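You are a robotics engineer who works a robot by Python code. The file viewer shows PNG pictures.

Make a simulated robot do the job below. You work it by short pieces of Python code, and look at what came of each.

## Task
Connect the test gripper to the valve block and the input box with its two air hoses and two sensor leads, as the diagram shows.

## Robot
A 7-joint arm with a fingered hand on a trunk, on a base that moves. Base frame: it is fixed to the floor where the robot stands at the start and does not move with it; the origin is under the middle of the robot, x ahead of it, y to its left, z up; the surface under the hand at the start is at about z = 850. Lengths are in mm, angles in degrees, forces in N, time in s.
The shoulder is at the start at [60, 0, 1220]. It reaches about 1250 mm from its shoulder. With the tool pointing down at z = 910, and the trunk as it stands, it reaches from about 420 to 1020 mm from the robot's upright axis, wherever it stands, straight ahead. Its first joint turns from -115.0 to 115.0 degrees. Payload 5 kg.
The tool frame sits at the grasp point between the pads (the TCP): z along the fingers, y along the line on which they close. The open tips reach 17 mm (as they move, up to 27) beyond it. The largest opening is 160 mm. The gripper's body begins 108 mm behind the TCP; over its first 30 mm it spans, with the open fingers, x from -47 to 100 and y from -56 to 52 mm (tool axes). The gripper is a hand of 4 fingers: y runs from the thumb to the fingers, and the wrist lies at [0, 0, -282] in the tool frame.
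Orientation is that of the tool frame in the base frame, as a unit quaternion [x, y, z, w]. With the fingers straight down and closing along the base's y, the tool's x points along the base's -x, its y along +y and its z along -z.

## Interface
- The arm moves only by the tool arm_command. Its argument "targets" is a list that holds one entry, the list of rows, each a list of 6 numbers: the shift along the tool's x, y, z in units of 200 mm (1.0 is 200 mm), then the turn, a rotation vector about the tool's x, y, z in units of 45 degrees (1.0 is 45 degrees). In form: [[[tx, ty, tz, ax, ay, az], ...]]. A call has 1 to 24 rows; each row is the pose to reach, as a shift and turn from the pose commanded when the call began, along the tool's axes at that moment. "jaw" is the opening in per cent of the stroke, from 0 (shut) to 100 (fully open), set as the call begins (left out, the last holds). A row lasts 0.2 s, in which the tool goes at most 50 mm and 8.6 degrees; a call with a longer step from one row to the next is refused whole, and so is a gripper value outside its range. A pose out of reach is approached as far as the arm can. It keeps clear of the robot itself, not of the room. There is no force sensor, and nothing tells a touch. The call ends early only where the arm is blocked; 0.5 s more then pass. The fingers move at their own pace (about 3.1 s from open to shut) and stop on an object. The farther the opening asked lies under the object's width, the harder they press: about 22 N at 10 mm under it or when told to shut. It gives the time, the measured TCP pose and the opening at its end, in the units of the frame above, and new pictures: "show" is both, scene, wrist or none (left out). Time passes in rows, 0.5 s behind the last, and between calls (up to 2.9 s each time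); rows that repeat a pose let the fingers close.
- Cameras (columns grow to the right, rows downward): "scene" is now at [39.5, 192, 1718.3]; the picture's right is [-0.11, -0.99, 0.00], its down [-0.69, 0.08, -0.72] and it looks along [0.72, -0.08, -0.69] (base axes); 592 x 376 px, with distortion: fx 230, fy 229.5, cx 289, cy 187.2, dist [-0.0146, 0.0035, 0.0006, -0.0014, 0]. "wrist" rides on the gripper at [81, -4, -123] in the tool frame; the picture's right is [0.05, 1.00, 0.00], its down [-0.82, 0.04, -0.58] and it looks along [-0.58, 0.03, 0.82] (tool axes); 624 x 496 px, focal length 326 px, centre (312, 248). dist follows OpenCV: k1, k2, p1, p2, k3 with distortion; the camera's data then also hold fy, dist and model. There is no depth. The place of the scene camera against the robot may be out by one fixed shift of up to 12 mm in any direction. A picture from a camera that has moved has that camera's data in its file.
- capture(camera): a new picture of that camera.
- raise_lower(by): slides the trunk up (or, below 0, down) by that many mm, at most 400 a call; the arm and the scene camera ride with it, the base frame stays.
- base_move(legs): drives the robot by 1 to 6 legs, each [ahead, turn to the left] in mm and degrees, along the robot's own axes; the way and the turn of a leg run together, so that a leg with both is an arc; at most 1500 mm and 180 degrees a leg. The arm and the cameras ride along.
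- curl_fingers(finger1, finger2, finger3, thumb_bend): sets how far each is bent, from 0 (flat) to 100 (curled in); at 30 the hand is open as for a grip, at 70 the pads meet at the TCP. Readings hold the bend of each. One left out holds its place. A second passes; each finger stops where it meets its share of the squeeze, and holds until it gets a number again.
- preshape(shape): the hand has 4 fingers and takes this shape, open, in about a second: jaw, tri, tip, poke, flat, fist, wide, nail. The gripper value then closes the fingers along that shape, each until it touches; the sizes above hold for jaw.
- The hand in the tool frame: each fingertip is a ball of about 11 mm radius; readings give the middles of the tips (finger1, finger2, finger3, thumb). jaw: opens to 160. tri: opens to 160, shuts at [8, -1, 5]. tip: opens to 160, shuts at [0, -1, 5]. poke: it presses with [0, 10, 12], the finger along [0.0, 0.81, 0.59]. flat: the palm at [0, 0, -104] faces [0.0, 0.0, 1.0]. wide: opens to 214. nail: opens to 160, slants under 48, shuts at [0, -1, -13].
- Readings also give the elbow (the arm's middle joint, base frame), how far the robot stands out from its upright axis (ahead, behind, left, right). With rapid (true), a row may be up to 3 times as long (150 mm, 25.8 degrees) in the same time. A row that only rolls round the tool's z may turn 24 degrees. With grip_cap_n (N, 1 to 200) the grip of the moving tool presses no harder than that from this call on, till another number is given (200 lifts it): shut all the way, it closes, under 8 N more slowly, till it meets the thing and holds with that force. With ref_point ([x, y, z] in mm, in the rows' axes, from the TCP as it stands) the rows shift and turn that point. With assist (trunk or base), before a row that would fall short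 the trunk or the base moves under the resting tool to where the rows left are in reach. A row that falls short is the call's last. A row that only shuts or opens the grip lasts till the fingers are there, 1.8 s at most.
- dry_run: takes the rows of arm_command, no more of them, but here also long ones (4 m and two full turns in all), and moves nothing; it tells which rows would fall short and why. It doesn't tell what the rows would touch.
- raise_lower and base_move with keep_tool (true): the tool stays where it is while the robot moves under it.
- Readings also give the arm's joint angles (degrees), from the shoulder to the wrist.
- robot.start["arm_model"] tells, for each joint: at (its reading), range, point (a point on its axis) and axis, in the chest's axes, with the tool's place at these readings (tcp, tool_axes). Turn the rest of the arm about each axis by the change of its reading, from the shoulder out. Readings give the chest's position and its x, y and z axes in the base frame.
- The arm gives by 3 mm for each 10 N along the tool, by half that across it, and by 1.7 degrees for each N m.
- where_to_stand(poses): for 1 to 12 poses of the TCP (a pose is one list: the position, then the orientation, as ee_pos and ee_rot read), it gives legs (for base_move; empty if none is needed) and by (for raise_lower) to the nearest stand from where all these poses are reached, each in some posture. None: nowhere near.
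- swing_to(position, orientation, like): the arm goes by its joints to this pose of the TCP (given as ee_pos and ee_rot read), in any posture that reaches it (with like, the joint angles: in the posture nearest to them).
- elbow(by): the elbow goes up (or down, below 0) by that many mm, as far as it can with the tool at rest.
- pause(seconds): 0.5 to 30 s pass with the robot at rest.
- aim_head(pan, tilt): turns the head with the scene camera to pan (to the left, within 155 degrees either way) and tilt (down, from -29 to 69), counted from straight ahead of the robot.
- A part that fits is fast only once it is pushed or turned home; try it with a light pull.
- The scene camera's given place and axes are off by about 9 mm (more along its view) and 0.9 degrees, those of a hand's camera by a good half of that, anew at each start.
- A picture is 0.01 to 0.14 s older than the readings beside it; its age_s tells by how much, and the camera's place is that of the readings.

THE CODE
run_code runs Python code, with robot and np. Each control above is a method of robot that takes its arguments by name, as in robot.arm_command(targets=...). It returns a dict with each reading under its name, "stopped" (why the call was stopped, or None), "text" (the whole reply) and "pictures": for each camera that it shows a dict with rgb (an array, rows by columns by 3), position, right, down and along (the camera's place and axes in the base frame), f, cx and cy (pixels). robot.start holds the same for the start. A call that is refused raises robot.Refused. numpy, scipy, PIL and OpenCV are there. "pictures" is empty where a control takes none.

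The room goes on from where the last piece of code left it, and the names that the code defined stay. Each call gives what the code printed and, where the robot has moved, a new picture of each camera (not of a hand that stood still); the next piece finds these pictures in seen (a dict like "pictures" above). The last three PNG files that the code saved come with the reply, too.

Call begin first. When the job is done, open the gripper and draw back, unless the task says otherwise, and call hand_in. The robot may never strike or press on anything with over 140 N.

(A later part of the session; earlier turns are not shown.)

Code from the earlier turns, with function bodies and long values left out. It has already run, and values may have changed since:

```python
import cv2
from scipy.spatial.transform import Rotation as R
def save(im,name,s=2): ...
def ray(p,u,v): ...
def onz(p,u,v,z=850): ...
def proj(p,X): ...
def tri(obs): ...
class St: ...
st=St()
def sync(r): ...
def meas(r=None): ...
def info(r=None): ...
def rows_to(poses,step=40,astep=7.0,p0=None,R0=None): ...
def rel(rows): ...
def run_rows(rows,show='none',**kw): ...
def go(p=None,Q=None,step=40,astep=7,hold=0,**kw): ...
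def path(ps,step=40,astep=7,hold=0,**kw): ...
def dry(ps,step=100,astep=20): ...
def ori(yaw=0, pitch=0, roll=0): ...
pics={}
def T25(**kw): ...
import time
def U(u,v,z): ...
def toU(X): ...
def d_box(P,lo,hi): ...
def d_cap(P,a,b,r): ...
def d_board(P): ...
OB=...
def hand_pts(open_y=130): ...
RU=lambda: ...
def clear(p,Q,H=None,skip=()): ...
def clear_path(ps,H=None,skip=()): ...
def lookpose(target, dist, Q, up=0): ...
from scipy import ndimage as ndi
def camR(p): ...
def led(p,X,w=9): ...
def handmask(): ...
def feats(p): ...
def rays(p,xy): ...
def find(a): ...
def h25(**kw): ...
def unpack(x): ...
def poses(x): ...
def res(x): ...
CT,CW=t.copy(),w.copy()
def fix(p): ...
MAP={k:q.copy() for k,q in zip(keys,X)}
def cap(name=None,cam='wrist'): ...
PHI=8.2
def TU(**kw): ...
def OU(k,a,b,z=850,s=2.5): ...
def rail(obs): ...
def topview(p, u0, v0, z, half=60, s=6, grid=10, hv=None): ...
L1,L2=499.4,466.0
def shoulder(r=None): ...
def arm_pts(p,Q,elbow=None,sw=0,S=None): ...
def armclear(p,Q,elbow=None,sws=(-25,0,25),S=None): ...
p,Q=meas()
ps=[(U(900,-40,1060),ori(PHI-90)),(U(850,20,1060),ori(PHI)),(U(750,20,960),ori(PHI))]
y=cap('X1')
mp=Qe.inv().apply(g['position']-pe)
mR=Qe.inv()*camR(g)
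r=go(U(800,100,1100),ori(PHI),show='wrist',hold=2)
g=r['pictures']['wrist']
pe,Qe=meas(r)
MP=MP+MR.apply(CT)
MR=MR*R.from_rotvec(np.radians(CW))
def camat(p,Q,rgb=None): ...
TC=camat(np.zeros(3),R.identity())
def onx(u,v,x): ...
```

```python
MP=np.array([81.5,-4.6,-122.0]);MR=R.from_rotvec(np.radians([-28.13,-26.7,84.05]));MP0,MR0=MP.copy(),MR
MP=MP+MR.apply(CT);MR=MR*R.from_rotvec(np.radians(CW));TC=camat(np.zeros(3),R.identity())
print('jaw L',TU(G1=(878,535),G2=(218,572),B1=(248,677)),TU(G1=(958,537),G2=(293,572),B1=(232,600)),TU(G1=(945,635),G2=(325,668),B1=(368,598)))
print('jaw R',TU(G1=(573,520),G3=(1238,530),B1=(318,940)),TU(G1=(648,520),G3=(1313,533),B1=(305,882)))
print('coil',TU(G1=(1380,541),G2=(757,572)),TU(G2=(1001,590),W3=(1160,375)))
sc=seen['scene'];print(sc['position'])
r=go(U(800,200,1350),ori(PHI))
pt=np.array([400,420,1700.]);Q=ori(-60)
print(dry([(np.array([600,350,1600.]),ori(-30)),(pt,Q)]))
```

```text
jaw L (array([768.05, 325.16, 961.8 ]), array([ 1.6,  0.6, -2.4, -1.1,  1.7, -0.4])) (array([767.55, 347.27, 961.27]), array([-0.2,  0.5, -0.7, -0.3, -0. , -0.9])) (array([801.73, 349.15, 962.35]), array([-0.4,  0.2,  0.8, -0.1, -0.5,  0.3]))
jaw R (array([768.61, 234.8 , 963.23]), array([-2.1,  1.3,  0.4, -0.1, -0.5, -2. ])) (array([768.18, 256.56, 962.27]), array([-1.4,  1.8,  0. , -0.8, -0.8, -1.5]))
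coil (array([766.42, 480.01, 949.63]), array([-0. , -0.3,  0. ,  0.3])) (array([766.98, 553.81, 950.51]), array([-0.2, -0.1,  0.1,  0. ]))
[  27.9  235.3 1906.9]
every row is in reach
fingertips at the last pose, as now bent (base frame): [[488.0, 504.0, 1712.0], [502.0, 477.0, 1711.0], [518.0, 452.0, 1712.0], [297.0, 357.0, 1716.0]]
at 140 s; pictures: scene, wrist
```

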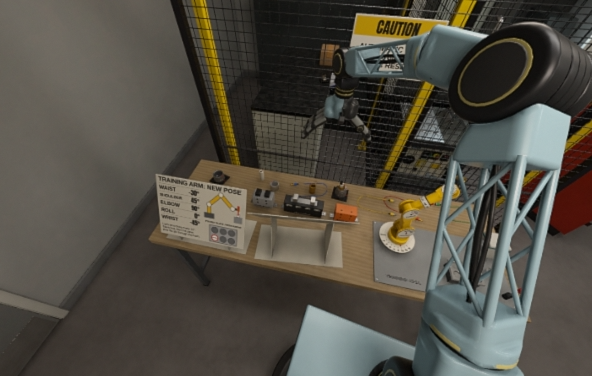

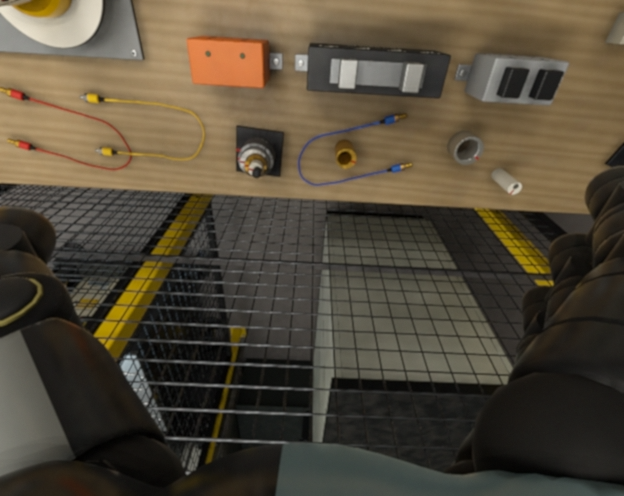

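```python
r=robot.preshape(shape='tip')
r=path([(np.array([600,380,1600.]),ori(-30)),(np.array([340,440,1790.]),ori(-57))],jaw=12,hold=3);info()
r=robot.aim_head(pan=33,tilt=5);ps=r['pictures']['scene'];pics['SH1']=ps
u,v=proj(ps,st.p+[0,0,90])[0].astype(int)
im=ps['rgb'][v-100:v+100,u-110:u+110].astype(float)
save((255*(im/255)**0.6).astype(np.uint8),'a.png',6)
out=[]
for b in [45,55,60,64,67,70]:
    r=robot.curl_fingers(finger2=b,thumb_bend=b);r=robot.pause(seconds=1.5);print(b,r['width'],r['bend'],r['fingertips'])
```

```text
t 145.0 pos [338.7, 437.1, 1788.6] rot [0.473, 0.881, 0.0, 0.0] w 19.0 stopped None 
  J [-29.0, 5.3, 32.0, 70.9, -2.8, 104.5, 26.7] elbow [120.0, 61.7, 1913.8] base [-1.0, -0.3, -0.1] chest z 1418.7
45 175.8 [1.0, 45.0, 2.0, 46.0] [[30.0, 124.0, -15.2], [-0.7, 60.4, 6.3], [-30.3, 123.0, -13.3], [0.4, -63.6, 4.8]]
55 156.8 [1.0, 55.0, 2.0, 55.0] [[30.0, 124.0, -15.2], [-0.5, 40.6, 7.4], [-30.3, 123.0, -13.3], [0.3, -43.0, 3.8]]
60 147.3 [1.0, 60.0, 2.0, 60.0] [[30.0, 124.0, -15.2], [0.4, 29.7, 6.5], [-30.3, 123.0, -13.3], [-0.3, -33.0, 4.1]]
64 138.8 [1.0, 64.0, 2.0, 65.0] [[30.0, 124.0, -15.2], [0.6, 22.5, 5.9], [-30.3, 123.0, -13.3], [0.1, -25.2, 4.1]]
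67 132.8 [1.0, 67.0, 2.0, 67.0] [[30.0, 124.0, -15.2], [0.2, 16.9, 5.8], [-30.3, 123.0, -13.3], [0.2, -19.4, 4.1]]
70 127.4 [1.0, 70.0, 2.0, 70.0] [[30.0, 124.0, -15.2], [0.4, 11.0, 5.8], [-30.3, 123.0, -13.3], [-0.2, -12.9, 4.3]]
at 161 s; pictures: scene, wrist, a.png
```

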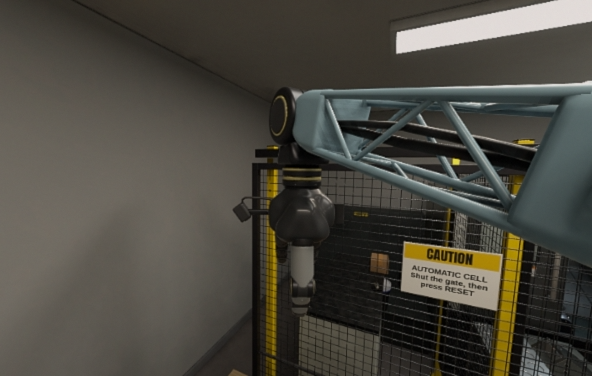

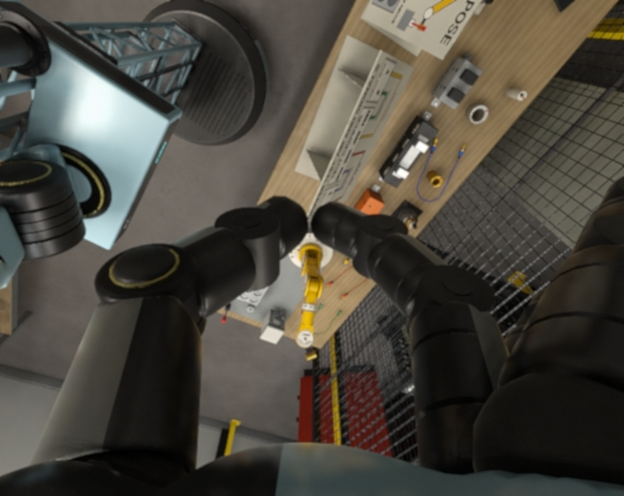

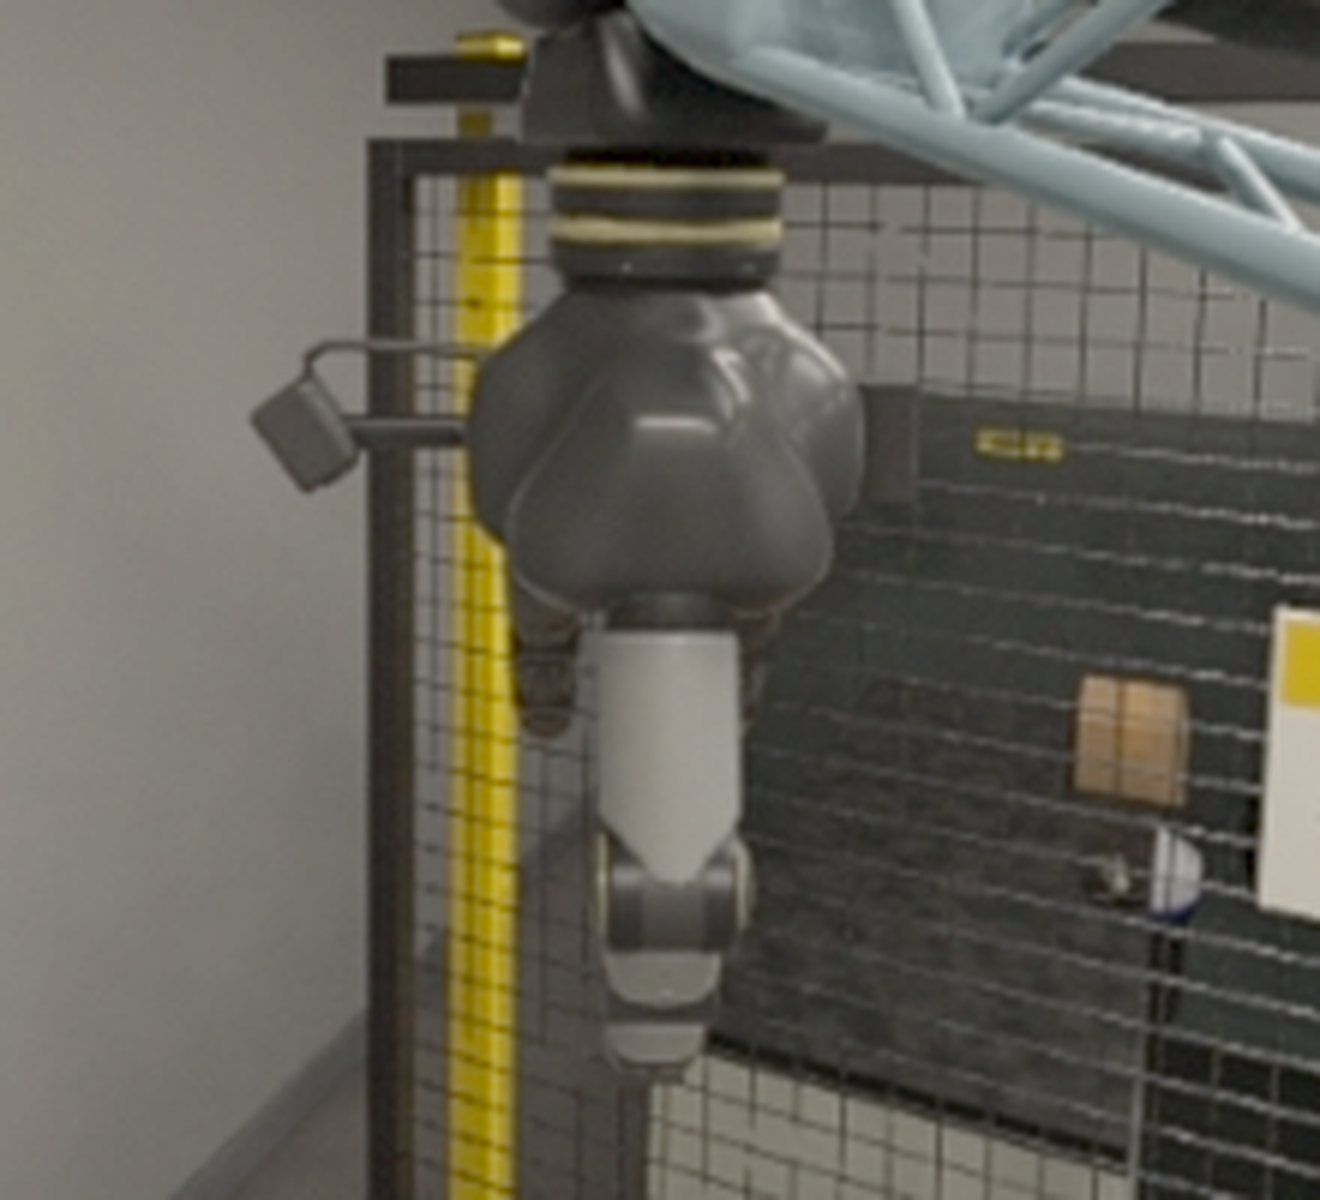

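```python
p,Q=meas()
def sh(a,b,y):
    o,d=ray(ps,u-110+(a+.5)/6-.5,v-100+(b+.5)/6-.5);o=Q.inv().apply(o-p);d=Q.inv().apply(d);return o+d*(y-o[1])/d[1]
for n,a,b,y in [('outer',250,418,-15),('low',305,493,-15),('inner',358,455,-15),('top',305,375,0),('palmL',466,420,0),('palmR',864,440,0),('wristL',550,200,0),('wristR',783,200,0),('thumbL',596,890,-57),('thumbR',752,890,-57),('midL',604,965,-50),('midR',722,965,-50),('distL',606,1035,-40),('distR',706,1035,-40),('f1tip',545,715,124),('thumb base L',508,540,-40),('thumb base R',833,540,-40)]: print(n,sh(a,b,y))
wv=fix(seen['wrist'])
for a in[(265,80),(245,125),(230,15),(200,143)]: print(onz(wv,*a,100),onz(wv,*a,250))
print(toU(onz(wv,365,0)))
```

```text
outer [ 103.1   -15.   -144.23]
low [  90.18  -15.   -125.74]
inner [  77.2   -15.   -135.09]
top [  92.62    0.   -152.41]
palmL [  52.22    0.   -140.83]
palmR [ -48.8     0.   -135.46]
wristL [  30.87    0.   -196.48]
wristR [ -27.39    0.   -196.5 ]
thumbL [ 20.06 -57.   -47.27]
thumbR [-14.08 -57.   -47.02]
midL [ 18.12 -50.   -25.67]
midR [ -8.47 -50.   -25.45]
distL [ 17.4  -40.    -2.25]
distR [ -6.02 -40.    -2.04]
f1tip [ 35.35 124.   -12.43]
thumb base L [  39.75  -40.   -120.87]
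thumb base R [ -33.7   -40.   -120.61]
[242.22 161.11 100.  ] [246.51 189.35 250.  ]
[269.68 -88.89 100.  ] [271.7 -40.  250. ]
[-25.35 293.4  100.  ] [  1.04 310.72 250.  ]
[ 115.8  -322.29  100.  ] [ 130.53 -254.12  250.  ]
[459.61 556.81 850.  ]
at 161 s; pictures: none, as the robot has not moved
```

```python
OB['grip']=lambda P:np.min([d_box(P,[756.5,188,840],[815,396,928.5]),d_box(P,[768,235,900],[802,257,963]),d_box(P,[768,325,900],[802,349,963]),d_box(P,[768,224,900],[802,360,934])],0)
def hand_pts(gap=16,f3='out',f1='out'):
    P=[]
    def seg(a,b,r0,r1,n=5):
        for t in np.linspace(0,1,n): P.append(list(np.array(a)+(np.array(b)-np.array(a))*t)+[r0+(r1-r0)*t])
    g=(gap-8)/2
    seg([0,14+g,6],[0,34.5+g,-9],11,11.5,4);seg([0,34.5+g,-9],[0,52+g*.7,-46],11.5,12.5);seg([0,52+g*.7,-46],[0,41,-110],12.5,14)
    seg([0,-16-g,4],[0,-38-g,-15],11,12.5,4);seg([0,-38-g,-15],[0,-56-g*.7,-47],12.5,15);seg([0,-56-g*.7,-47],[0,-42,-110],15,16)
    for x,m in((30,f1),(-30,f3)):
        if m=='out': seg([x,125,-15],[x,41,-110],11,14,12)
        else: seg([x,-25,-52],[x,-4,-37],11,12,3);seg([x,-4,-37],[x,37,-44],12,12.5);seg([x,37,-44],[x,41,-110],12.5,14)
    for x in(-28,28):
        for y in(-35,35):
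            for z in(-125,-148): P.append([x,y,z,22])
    for y in(-20,-4,12): P+=[[97,y,-138,3],[87,y,-122,3],[92,y,-130,3],[90,y,-150,3],[60,y,-135,5]]
    for z,r_ in((-190,35),(-230,45),(-282,55)): P.append([0,0,z,r_])
    return np.array(P,float)
def Gpose(g,Q,off=(0,-1,9)): return np.array(g)-Q.apply(off)
for bu,bv in[(95,200),(110,250),(110,320)]:
    S=U(bu+60,bv,1420);print(bu,bv)
    for n,g,Q in[('y1',U(859,-194,858),ori(PHI-90,0)),('y2',U(956,-198,858),ori(PHI-90,0)),('y1r',U(859,-194,858),ori(PHI-90,0,-10)),('b2',U(959,368,857),ori(PHI+106)),('A',U(722,541,892),ori(PHI)),('Y',U(727,41,892),ori(PHI))]:
        p=Gpose(g,Q);print('  ',n,round(np.linalg.norm(p+Q.apply([0,0,-282])-S)),clear(p,Q,hand_pts(30),skip=['table']),armclear(p,Q,S=S))
```

```text
95 200
   y1 852 (27.7, 'tarm') [(19, 'tarm'), (-2, 'tarm'), (-36, 'tarm')]
   y2 935 (113.4, 'tarm') [(46, 'tarm'), (28, 'tarm'), (1, 'tarm')]
   y1r 896 (35.9, 'tarm') [(40, 'tarm'), (18, 'tarm'), (-16, 'tarm')]
   b2 864 (3.6, 'grip') [(149, 'board2'), (177, 'board'), (163, 'board')]
   A 703 (-38.0, 'board2') [(-8, 'board2'), (-1, 'board2'), (3, 'board2')]
   Y 639 (1.1, 'board') [(96, 'tarm'), (96, 'tarm'), (94, 'tarm')]
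110 250
   y1 864 (27.7, 'tarm') [(22, 'tarm'), (1, 'tarm'), (-29, 'tarm')]
   y2 945 (113.4, 'tarm') [(48, 'tarm'), (33, 'tarm'), (12, 'tarm')]
   y1r 906 (35.9, 'tarm') [(44, 'tarm'), (22, 'tarm'), (-7, 'tarm')]
   b2 842 (3.6, 'grip') [(151, 'board2'), (185, 'board'), (173, 'board')]
   A 668 (-38.0, 'board2') [(-6, 'board2'), (2, 'board2'), (5, 'board2')]
   Y 640 (1.1, 'board') [(96, 'tarm'), (96, 'tarm'), (96, 'tarm')]
110 320
   y1 902 (27.7, 'tarm') [(18, 'tarm'), (1, 'tarm'), (-21, 'tarm')]
   y2 980 (113.4, 'tarm') [(5, 'board'), (5, 'board'), (5, 'board')]
   y1r 943 (35.9, 'tarm') [(35, 'tarm'), (21, 'tarm'), (3, 'tarm')]
   b2 835 (3.6, 'grip') [(149, 'board2'), (186, 'board'), (176, 'board')]
   A 640 (-38.0, 'board2') [(-3, 'board2'), (3, 'board2'), (5, 'board2')]
   Y 666 (1.1, 'board') [(96, 'tarm'), (96, 'tarm'), (96, 'tarm')]
at 161 s; pictures: none, as the robot has not moved
```

```python
print('board2 top',TU(W2=(1443,97),S0=(415,642),S1=(650,592)),TU(W2=(1443,97),W5=(272,878)))
r=robot.preshape(shape='wide')
def drive_to(u,v,head=None,back=False):
    x,y,h=st.r['robot x, y, heading'];T=U(u,v,0);d=T[:2]-[x,y];L=np.linalg.norm(d);a=np.degrees(np.arctan2(d[1],d[0]))
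    if back: a+=180;L=-L
    wrap=lambda a:(a+180)%360-180
    head=PHI if head is None else head
    r=robot.base_move(legs=[[0,float(wrap(a-h))],[float(L),0],[0,float(wrap(head-a))]]);sync(r);info();return r
sync(r)
r=drive_to(105,230)
print(toU(list(r['robot x, y, heading'][:2])+[0]))
r=robot.aim_head(pan=-5,tilt=52)
```

```text
board2 top (array([ 618.55,  520.62, 1172.16]), array([ 0.5,  0.5, -0.9,  0.3,  0.7, -0. ])) (array([ 617.49,  518.72, 1165.2 ]), array([-7.2, -1.7, -5.5,  1.6]))
t 170.7 pos [332.0, 738.6, 1788.4] rot [0.403, 0.915, 0.001, -0.001] w 213.1 stopped None 
  J [-29.1, 5.4, 32.0, 70.8, -3.0, 104.5, 27.2] elbow [177.4, 330.6, 1912.3] base [69.0, 247.0, 9.6] chest z 1419.6
[103.52 234.63   0.  ]
at 172 s; pictures: scene, wrist
```

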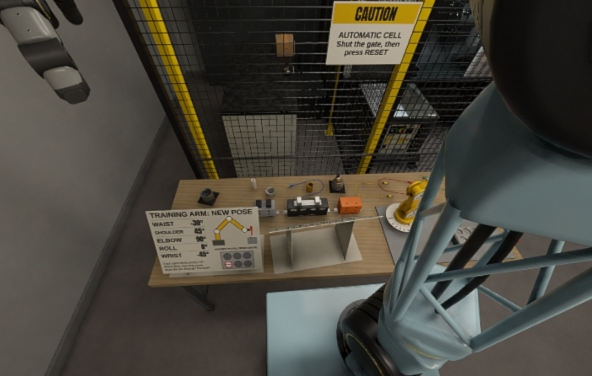

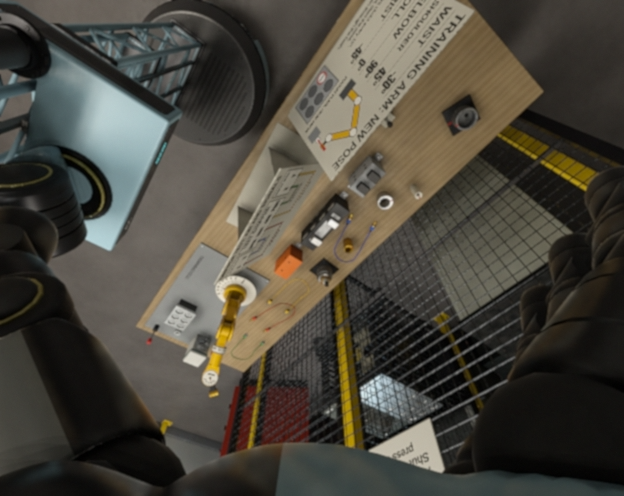

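```python
def d_board2(P):
    t=np.radians(30);e2=np.array([-np.sin(t),0,-np.cos(t)]);n=np.array([-np.cos(t),0,np.sin(t)])
    Q=(P-[620,519,1172])@np.stack([[0,1,0],e2,n],1)
    return np.minimum(d_box(Q,[0,0,-5],[420,300,0]),np.minimum(d_box(P,[470,519,850],[657,940,855]),d_cap(P,[655,595,850],[590,595,1100],4)))
OB['board2']=d_board2
def fuse(r):
    p,Q=meas(r)
    g=r['pictures'].get('wrist') if r.get('pictures') else None
    if g is not None:
        Q2=camR(g)*MR0.inv();Q=R.concatenate([Q,Q2]).mean();p=(p+g['position']-Q.apply(MP0))/2
    return p,Q
def look(name=None,rebase=True,n=1):
    r=go(hold=n,show='wrist');p,Q=fuse(r)
    pic=camat(p,Q,r['pictures']['wrist']['rgb']);pic['ee']=(p,Q);pic['cmd']=(st.p.copy(),st.R);pic['tips']=np.array(r['fingertips'])
    if rebase: st.p,st.R=p.copy(),Q
    if name: pics[name]=pic
    return pic
def goto(p,Q=None,name=None,**kw):
    Q=st.R if Q is None else Q
    go(p,Q,**kw);look();go(p,Q);return look(name,rebase=False)
r=path([(U(650,450,1600),ori(-30)),(U(780,200,1350),ori(PHI)),(U(780,100,1100),ori(PHI))])
pic=goto(U(770,66,1020),ori(PHI),'L1');info()
print(toU(pic['ee'][0]))
for k in('LY','LX'):
    o=led(pic,MAP[k],12);print(k,toU(MAP[k]),toU(onz(pic,*o,MAP[k][2])))
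```

```text
t 181.9 pos [751.5, 174.9, 1021.2] rot [-0.076, 0.997, 0.002, 0.002] w 213.1 stopped None 
  J [21.2, 49.8, 4.4, 107.4, -8.0, 23.0, -99.9] elbow [529.3, 183.9, 1706.7] base [69.0, 247.0, 9.7] chest z 1421.1
[ 769.24   65.91 1021.12]
LY [773.5   41.83 930.65] [773.76  42.1  930.65]
LX [773.48  91.84 930.64] [773.65  92.15 930.64]
at 182 s; pictures: scene, wrist
```

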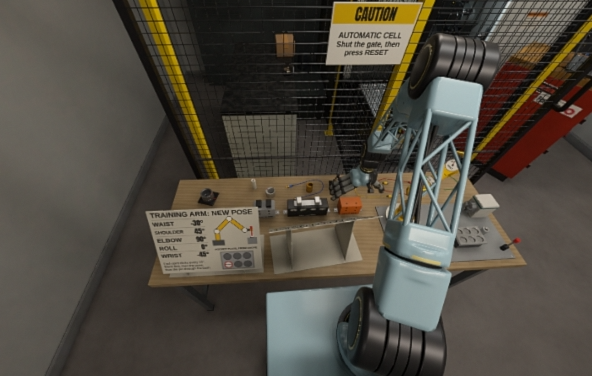

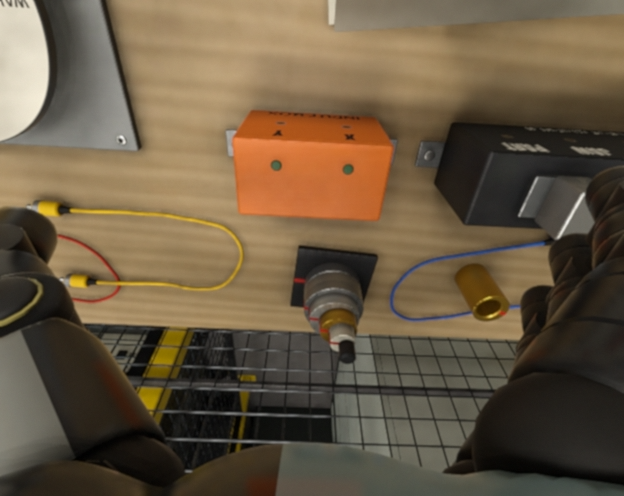

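```python
r=robot.preshape(shape='tip');r=go(jaw=10,hold=14)
for i in range(1):
    r=robot.curl_fingers(finger3=100);r=robot.pause(seconds=8)
print(r['bend'],r['fingertips']);st.r=r
H=hand_pts(16,'curl')
for z in(960,930,910,901):print(z,clear(U(734,41,z),ori(PHI),H),clear(U(734,41,z),ori(PHI),H,skip=['box']))
pic=goto(U(736,38,960),ori(PHI))
pic=goto(U(735,41,915),ori(PHI),'P0');print(toU(pic['ee'][0]),pic['tips'])
save(pic['rgb'],'a.png',2.5)
```

```text
[2.0, 66.0, 100.0, 66.0] [[29.6, 123.9, -14.9], [0.3, 18.4, 5.7], [-30.4, -25.0, -51.7], [0.1, -21.7, 3.8]]
960 (23.0, 'box') (30.5, 'board')
930 (11.3, 'box') (15.5, 'board')
910 (6.5, 'box') (8.9, 'board')
901 (-2.5, 'box') (7.9, 'board')
[734.29  39.34 914.84] [[ 29.6 123.9 -14.9]
 [  0.3  18.4   5.7]
 [-30.4 -25.  -51.7]
 [  0.1 -21.7   3.8]]
at 205 s; pictures: scene, wrist, a.png
```

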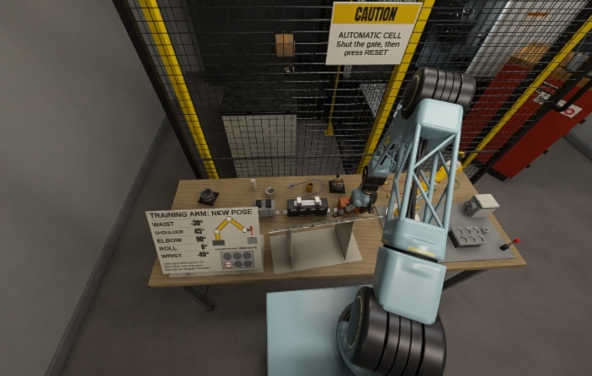

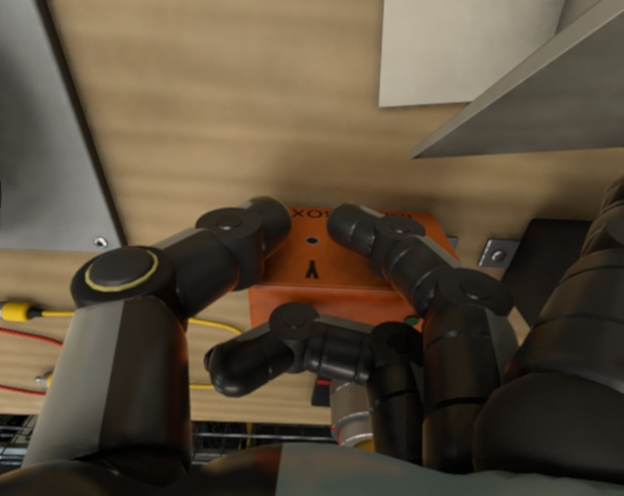

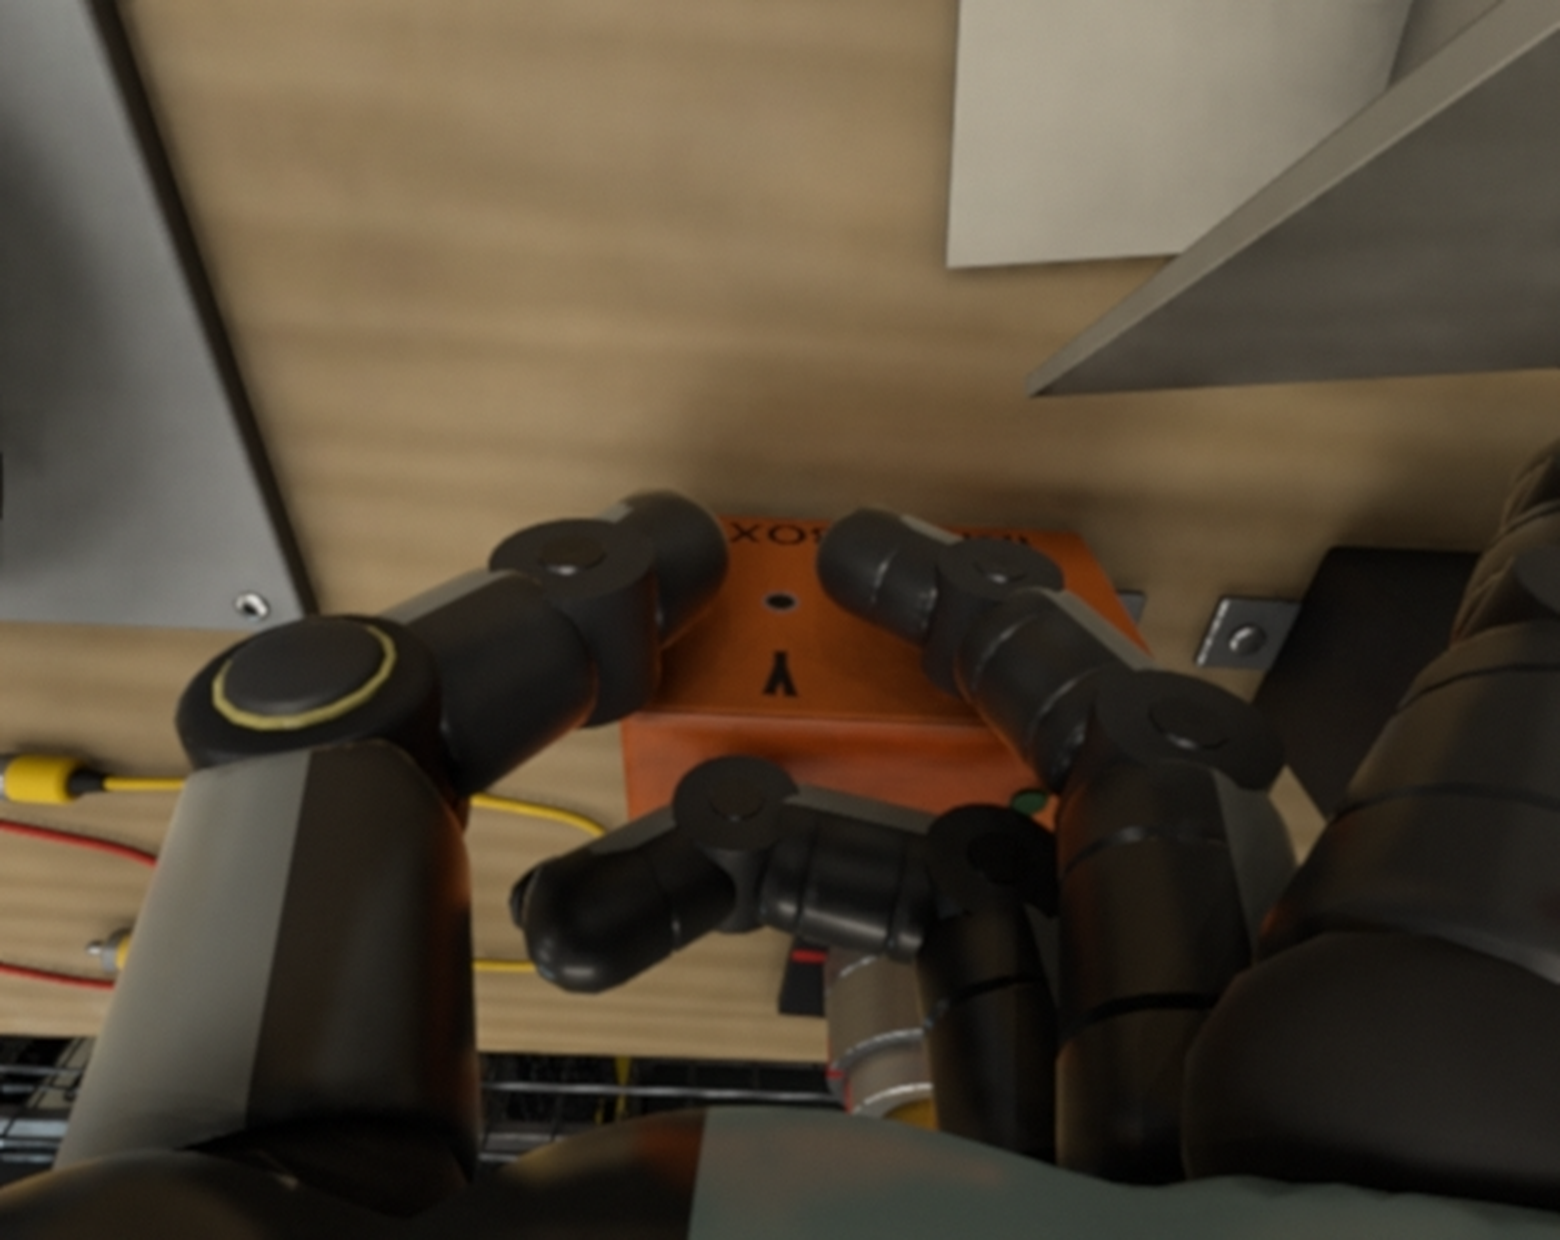

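```python
def darkblob(p,u,v,w=6,ch=0):
    for it in range(3):
        u0,v0=int(round(u)),int(round(v));a=p['rgb'][v0-w:v0+w+1,u0-w-2:u0+w+3,ch].astype(float)
        bg=np.percentile(a,70);wt=np.clip((bg-a)/(bg-a.min())-0.3,0,1)
        lab,n=ndi.label(wt>0);k=lab[np.unravel_index(np.argmax(wt),wt.shape)];wt=wt*(lab==k)
        yy,xx=np.mgrid[-w:w+1,-w-2:w+3];u=u0+(wt*xx).sum()/wt.sum();v=v0+(wt*yy).sum()/wt.sum()
    return np.array([u,v])
def onu(p,a,b,u=756.5):
    o,d=ray(p,a,b);o=toU(o);d=toU(d);return o+d*(u-o[0])/d[0]
uv=darkblob(pic,312,240.5);t0=pic['tips'][2];log=[]
print(uv,onu(pic,*uv))
for i in range(13):
    go(st.p+[0,0,-1.5]);q=look(rebase=False);uv=darkblob(q,uv[0],uv[1]+1.7);log.append(q)
    print(round(st.p[2],1),toU(q['ee'][0]),q['tips'][2],uv,onu(q,*uv),onu(camat(st.p,st.R),*uv))
    if np.linalg.norm(q['tips'][2]-t0)>2 or q['ee'][0][2]-st.p[2]>3.5: break
go(st.p+[0,0,12]);
```

```text
[311.66 240.22] [756.5   41.09 889.13]
913.5 [735.01  40.09 913.76] [-30.4 -25.  -51.7] [311.75 241.54] [756.5   41.87 890.4 ] [756.5   42.95 890.03]
912.0 [735.99  39.67 912.08] [-30.4 -25.  -51.7] [311.89 242.54] [756.5   41.5  891.17] [756.5   43.04 889.52]
910.5 [735.73  39.83 910.27] [-30.4 -25.  -51.7] [312.17 243.55] [756.5   41.84 889.94] [756.5   43.19 889.01]
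909.0 [735.57  39.89 907.99] [-30.4 -25.  -51.7] [312.27 245.35] [756.5   41.99 889.18] [756.5   43.26 889.25]
907.5 [735.4   39.28 906.39] [-30.4 -25.  -51.7] [312.09 246.79] [756.5   41.32 888.64] [756.5   43.17 889.13]
906.0 [735.86  40.05 905.31] [-30.4 -25.  -51.7] [312.21 247.89] [756.5   42.12 889.3 ] [756.5   43.23 888.68]
904.5 [735.88  38.73 904.84] [-29.9 -25.4 -53.1] [313.54 249.89] [756.5   41.54 890.7 ] [756.5   43.96 888.99]
903.0 [735.81  38.56 904.39] [-30.6 -24.4 -52.9] [313.66 249.57] [756.5   41.38 890.06] [756.5   44.02 887.19]
901.5 [736.26  39.58 903.49] [-30.1 -24.6 -53.3] [312.61 249.7 ] [756.5   41.85 890.06] [756.5   43.45 885.85]
900.0 [735.63  39.16 903.96] [-30.1 -26.6 -52.7] [312.66 249.45] [756.5   41.51 889.58] [756.5   43.48 884.12]
at 218 s; pictures: scene, wrist
```

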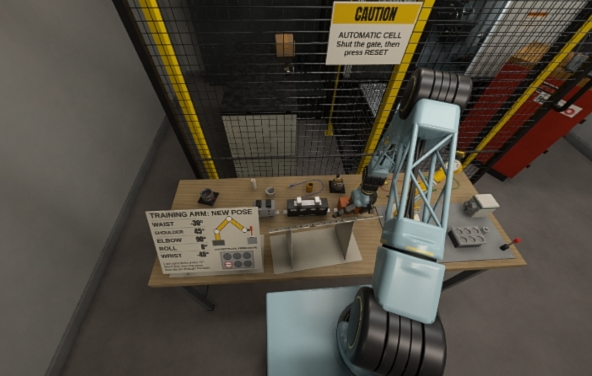

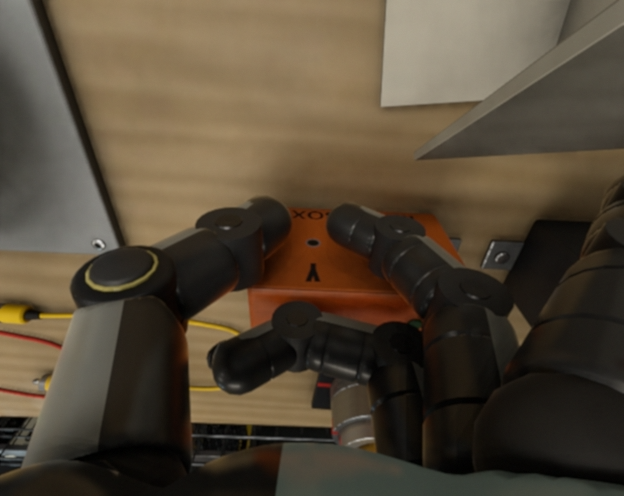

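```python
go(U(738,41,1000));go(U(800,100,1100))
r=robot.preshape(shape='tip');r=go(jaw=20,hold=14);print(r['width'],r['fingertips'])
H=hand_pts(32)
b2=U(959.2,368.6,857);Qb=ori(PHI+106.5,2)
print(clear(Gpose(b2,Qb,(0,-1,10)),Qb,H,skip=['table']))
ps=[(U(900,330,1080),ori(PHI+50)),(U(959,368,1000),Qb)]
print(clear_path(ps,H));print(dry(ps+[(Gpose(b2,Qb),Qb)]))
```

```text
32.2 [[29.6, 123.9, -14.9], [-0.3, 25.8, 6.2], [-29.8, 124.8, -14.8], [0.2, -27.9, 3.6]]
(4.1, 'grip')
(50.5, 'grip')
every row is in reach
fingertips at the last pose, as now bent (base frame): [[798.0, 419.0, 878.0], [874.0, 487.0, 858.0], [772.0, 473.0, 880.0], [924.0, 510.0, 860.0]]
at 226 s; pictures: scene, wrist
```

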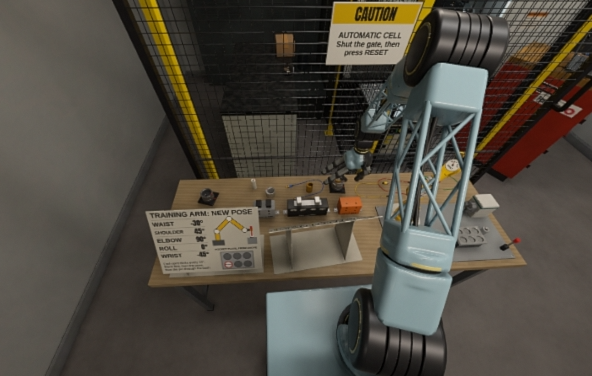

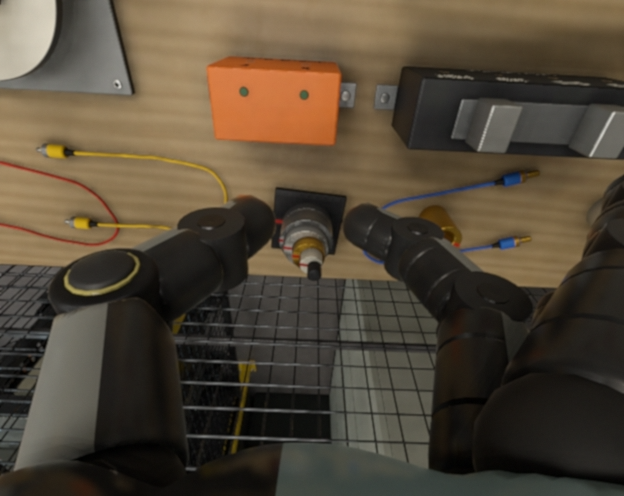

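```python
path(ps);pic=goto(Gpose(b2,Qb,(0,-1,10))+[0,0,30],Qb,'K1');info()
PL=dict(hose=dict(segs=[(0,16,3,3),(-7,0,7,7),(-24,-7,7,7),(-32,-24,2.5,3.4)],tip=16,r=7),
        lead=dict(segs=[(0,10,2.4,2.4),(-6,0,7.6,7.6),(-24,-6,7.8,7.8),(-32,-24,2.5,4)],tip=10,r=7.8))
def crop(p,c,half=50,s=10,gam=0.7):
    u0,v0=int(round(c[0]))-half,int(round(c[1]))-half
    im=cv2.warpAffine(p['rgb'],np.array([[s,0,-(u0-.5)*s-.5],[0,s,-(v0-.5)*s-.5]],float),(2*half*s,2*half*s),flags=cv2.INTER_CUBIC)
    im=(255*(im/255.)**gam).astype(np.uint8)
    return im,(lambda uv:(np.array(uv)-[u0-.5,v0-.5])*s-.5),(lambda xy:(np.array(xy)+.5)/s+[u0-.5,v0-.5])
def circ(c,a,r,n=48):
    e1=np.cross(a,[0.1,0.2,1]);e1/=np.linalg.norm(e1);e2=np.cross(a,e1);t=np.linspace(0,2*np.pi,n,endpoint=False)
    return c+r*(np.outer(np.cos(t),e1)+np.outer(np.sin(t),e2))
def draw_plug(im,f,p,c,a,kind,col=(255,255,255)):
    for s0,s1,r0,r1 in PL[kind]['segs']:
        P=f(proj(p,np.vstack([circ(c+a*s0,a,r0),circ(c+a*s1,a,r1)])))
        h=cv2.convexHull((P*8).astype(np.int32));cv2.polylines(im,[h],True,col,1,cv2.LINE_AA,3)
def dirv(yaw,el=0): return U(np.cos(np.radians(yaw))*np.cos(np.radians(el)),np.sin(np.radians(yaw))*np.cos(np.radians(el)),np.sin(np.radians(el)))
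c=U(954.6,384,857);a=dirv(106.5)
im,f,fi=crop(pic,proj(pic,c-a*8)[0],55,9);im0=im.copy();draw_plug(im,f,pic,c,a,'hose');save(np.hstack([im0,im]),'a.png',0.9)
```

```text
t 232.9 pos [895.8, 501.8, 896.8] rot [0.841, -0.54, -0.015, -0.01] w 32.7 stopped None 
  J [8.0, 76.8, 27.1, 69.3, -37.5, 42.6, -166.5] elbow [624.9, 295.4, 1493.3] base [69.0, 247.0, 9.7] chest z 1418.1
at 233 s; pictures: scene, wrist, a.png
```

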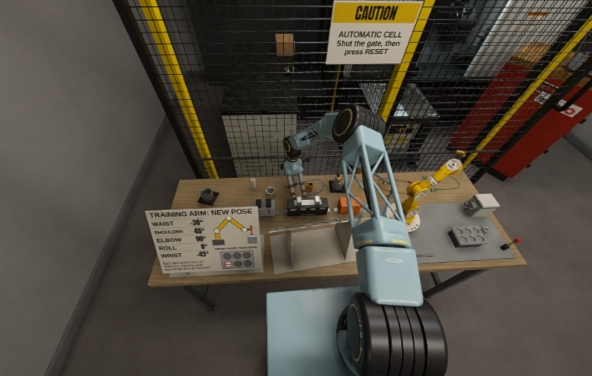

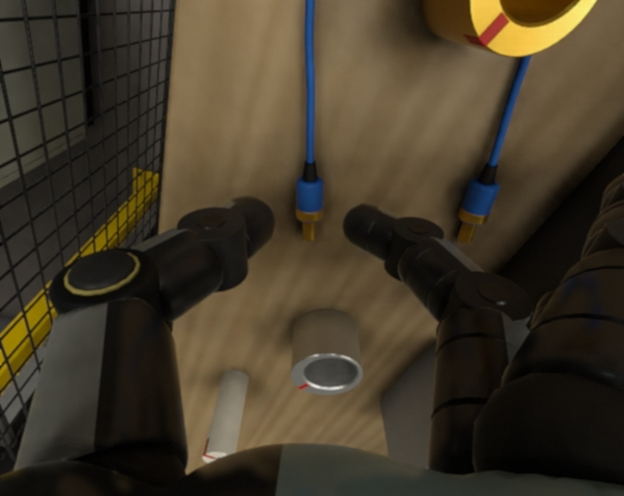

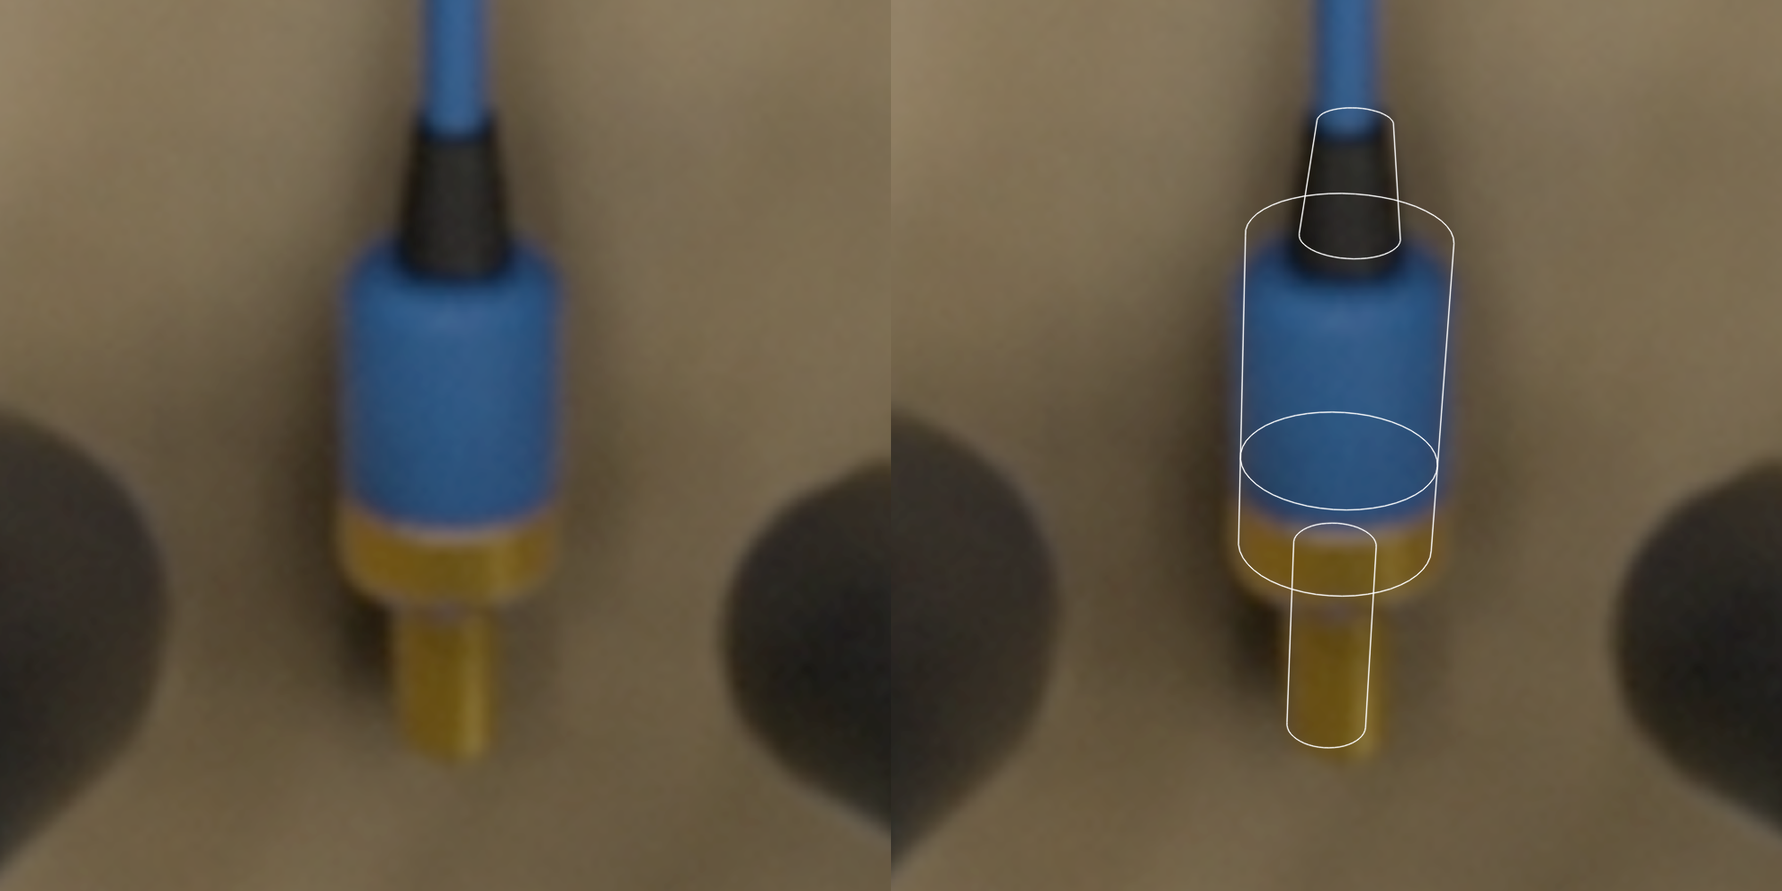

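```python
def mk(kind,r=7.5,rs=3.2,Ls=16,Lc=7,Lb=23,Lr=8.5,r0=3.7,r1=2.6,rc=None):
    rc=r if rc is None else rc
    # each segment: list of (s,r) rings, label
    return dict(tip=Ls,r=r,Lb=Lb,segs=[([(0,rs),(Ls-.6,rs),(Ls,rs-.5)],0),([(-Lc,rc),(-.5,rc),(0,rc-.5)],1),([(-Lb,r-1.6),(-Lb+.5,r-.6),(-Lb+1.6,r),(-Lc,r)],2),([(-Lb-Lr,r1),(-Lb,r0)],3),([(-Lb-Lr-7,2),(-Lb-Lr,2)],4)])
def hulls(p,c,a,M):
    sc=(p['position']-c)@a;out=[]
    for rings,l in M['segs']:
        P=proj(p,np.vstack([circ(c+a*s,a,r,40) for s,r in rings]));ss=[s for s,r in rings]
        d=max(min(ss)-sc,sc-max(ss),0)
        out.append((d,l,cv2.convexHull(P.astype(np.float32))[:,0].astype(float)))
    return [(l,h) for d,l,h in sorted(out,key=lambda t:-t[0])]
def draw_plug(im,f,p,c,a,M,col=(255,255,255)):
    lab=np.zeros(im.shape[:2],np.uint8)
    for l,h in hulls(p,c,a,M): cv2.fillConvexPoly(lab,(f(h)*16).astype(np.int32),l+1,cv2.LINE_8,4)
    e=(lab!=np.roll(lab,1,0))|(lab!=np.roll(lab,1,1));im[e]=col
def softmask(h,G):
    e=np.roll(h,-1,0)-h;L=np.linalg.norm(e,axis=1);ok=L>1e-4;n=np.c_[e[:,1],-e[:,0]][ok]/L[ok,None];hh=h[ok]
    if ((h.mean(0)-hh[0])@n[0])>0:n=-n
    d=(G@n.T-(hh*n).sum(1)).max(1);return np.clip(.5-d/0.6,0,1)
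class View:
    def __init__(s,p,c,a,M,band=3.5,sig=0.95,excl=None,smax=None):
        s.p=p;s.sig=sig;H=hulls(p,c,a,M);A=np.vstack([h for l,h in H])
        s.u0,s.v0=(np.floor(A.min(0))-9).astype(int);s.u1,s.v1=(np.ceil(A.max(0))+9).astype(int)
        s.u0=max(s.u0,0);s.v0=max(s.v0,0);s.u1=min(s.u1,624);s.v1=min(s.v1,496)
        s.h,s.w=s.v1-s.v0,s.u1-s.u0
        yy,xx=np.mgrid[0:2*s.h,0:2*s.w];s.G=np.c_[(xx.ravel()+.5)/2-.5+s.u0,(yy.ravel()+.5)/2-.5+s.v0]
        m=np.max([softmask(h,s.G) for l,h in H if l!=4],0).reshape(2*s.h,2*s.w)[::2,::2]>.5
        s.sel=ndi.distance_transform_edt(~m)<band
        if excl is not None:
            Y,X=np.mgrid[s.v0:s.v1,s.u0:s.u1];s.sel&=~excl(X,Y)
        s.I=(p['rgb'][s.v0:s.v1,s.u0:s.u1]/255.)[s.sel]
        Y,X=np.mgrid[s.v0:s.v1,s.u0:s.u1];P=np.c_[X[s.sel],Y[s.sel]];s.P=P
        cs=[]
        for q in P[::3]:
            if all(np.hypot(*(q-k))>7 for k in cs):cs.append(q)
        B=np.exp(-((P[:,None]-np.array(cs)[None])**2).sum(2)/(2*5.**2));s.B=B/B.sum(1,keepdims=True)
    def res(s,c,a,M,ret=False):
        H=hulls(s.p,c,a,M);rem=np.ones(len(s.G));ms={}
        for l,h in H[::-1]:
            m=softmask(h,s.G);ms[l]=m*rem;rem=rem*(1-m)
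        def bl(m): return cv2.GaussianBlur(m.reshape(s.h,2,s.w,2).mean((1,3)),(0,0),s.sig)[s.sel]
        q=proj(s.p,[c,c+a*5]);d=q[1]-q[0];d/=np.linalg.norm(d);t=(s.G-q[0])@[-d[1],d[0]];z=(s.G-q[0])@d
        cols=[bl(rem)[:,None]*s.B]
        for l,m in ms.items():
            w=m.sum()+1e-6;tt=t/np.sqrt((m*t*t).sum()/w+1e-6)/1.7;zz=(z-(m*z).sum()/w)/15
            cols+=[bl(m*b)[:,None] for b in([1,tt,tt*tt,zz] if l<3 else [1])]
        A=np.hstack(cols);co=np.linalg.solve(A.T@A+1e-4*np.eye(A.shape[1]),A.T@s.I);e=A@co-s.I
        if ret: return A@co
        return e.ravel()/0.02
def gn(fun,x0,h,it=12):
    x=np.array(x0,float);f=fun(x);h=np.array(h,float)
    for i in range(it):
        J=np.stack([(fun(x+h*e)-fun(x-h*e))/2 for e in np.eye(len(x))],1)
        dx=-np.linalg.solve(J.T@J+1e-6*np.eye(len(x)),J.T@f)*h;best=None
        for al in(2.5,1,.4):
            g=fun(x+al*dx)
            if best is None or g@g<best[0]:best=(g@g,al,g)
        if best[0]>=f@f:break
        x=x+best[1]*dx;f=best[2]
        if np.abs(best[1]*dx/h).max()<.1:break
    return x,f
t0=time.time()
xx=np.array([954.3,384.5,104.5,7.5,3.2,16,7,23,8.5,857.5,0,0,0,0])
for rep in range(2):
    def un(x): return U(x[0],x[1],x[9]),dirv(x[2]),mk('hose',*x[3:9])
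    c,a,M=un(xx);V=[View(pics['K1'],c,a,M),View(pics['B1'],c,a,M),View(pics['G2'],c,a,M)]
    def fun(x):
        c,a,M=un(x);return np.r_[V[0].res(c,a,M),V[1].res(c+U(x[10],x[11],0),a,M),V[2].res(c+U(x[12],x[13],0),a,M),x[10:]*5,(x[9]-850-x[3])*10]
    xx,f_=gn(fun,xx,[.1,.1,.3]+[.1]*11,8);print(xx,f_.std(),time.time()-t0)
c,a,M=un(xx);ims=[]
for v_,dc in zip(V,[0,U(xx[10],xx[11],0),U(xx[12],xx[13],0)]):
    im,f,fi=crop(v_.p,proj(v_.p,c-a*8)[0],45,7);draw_plug(im,f,v_.p,c+dc,a,M);ims.append(im)
save(np.hstack(ims),'a.png',0.95)
```

```text
[952.89 387.06 108.79   5.64   2.56  13.44   7.54  25.01  10.49 856.92   0.79  -2.44   0.28  -2.96] 1.1579014731831487 27.013267278671265
[952.94 387.03 108.68   5.61   2.84  13.22   7.57  25.01  10.33 856.93   0.71  -2.37   0.12  -2.81] 1.2489216591352694 38.79730677604675
at 233 s; pictures: a.png
```

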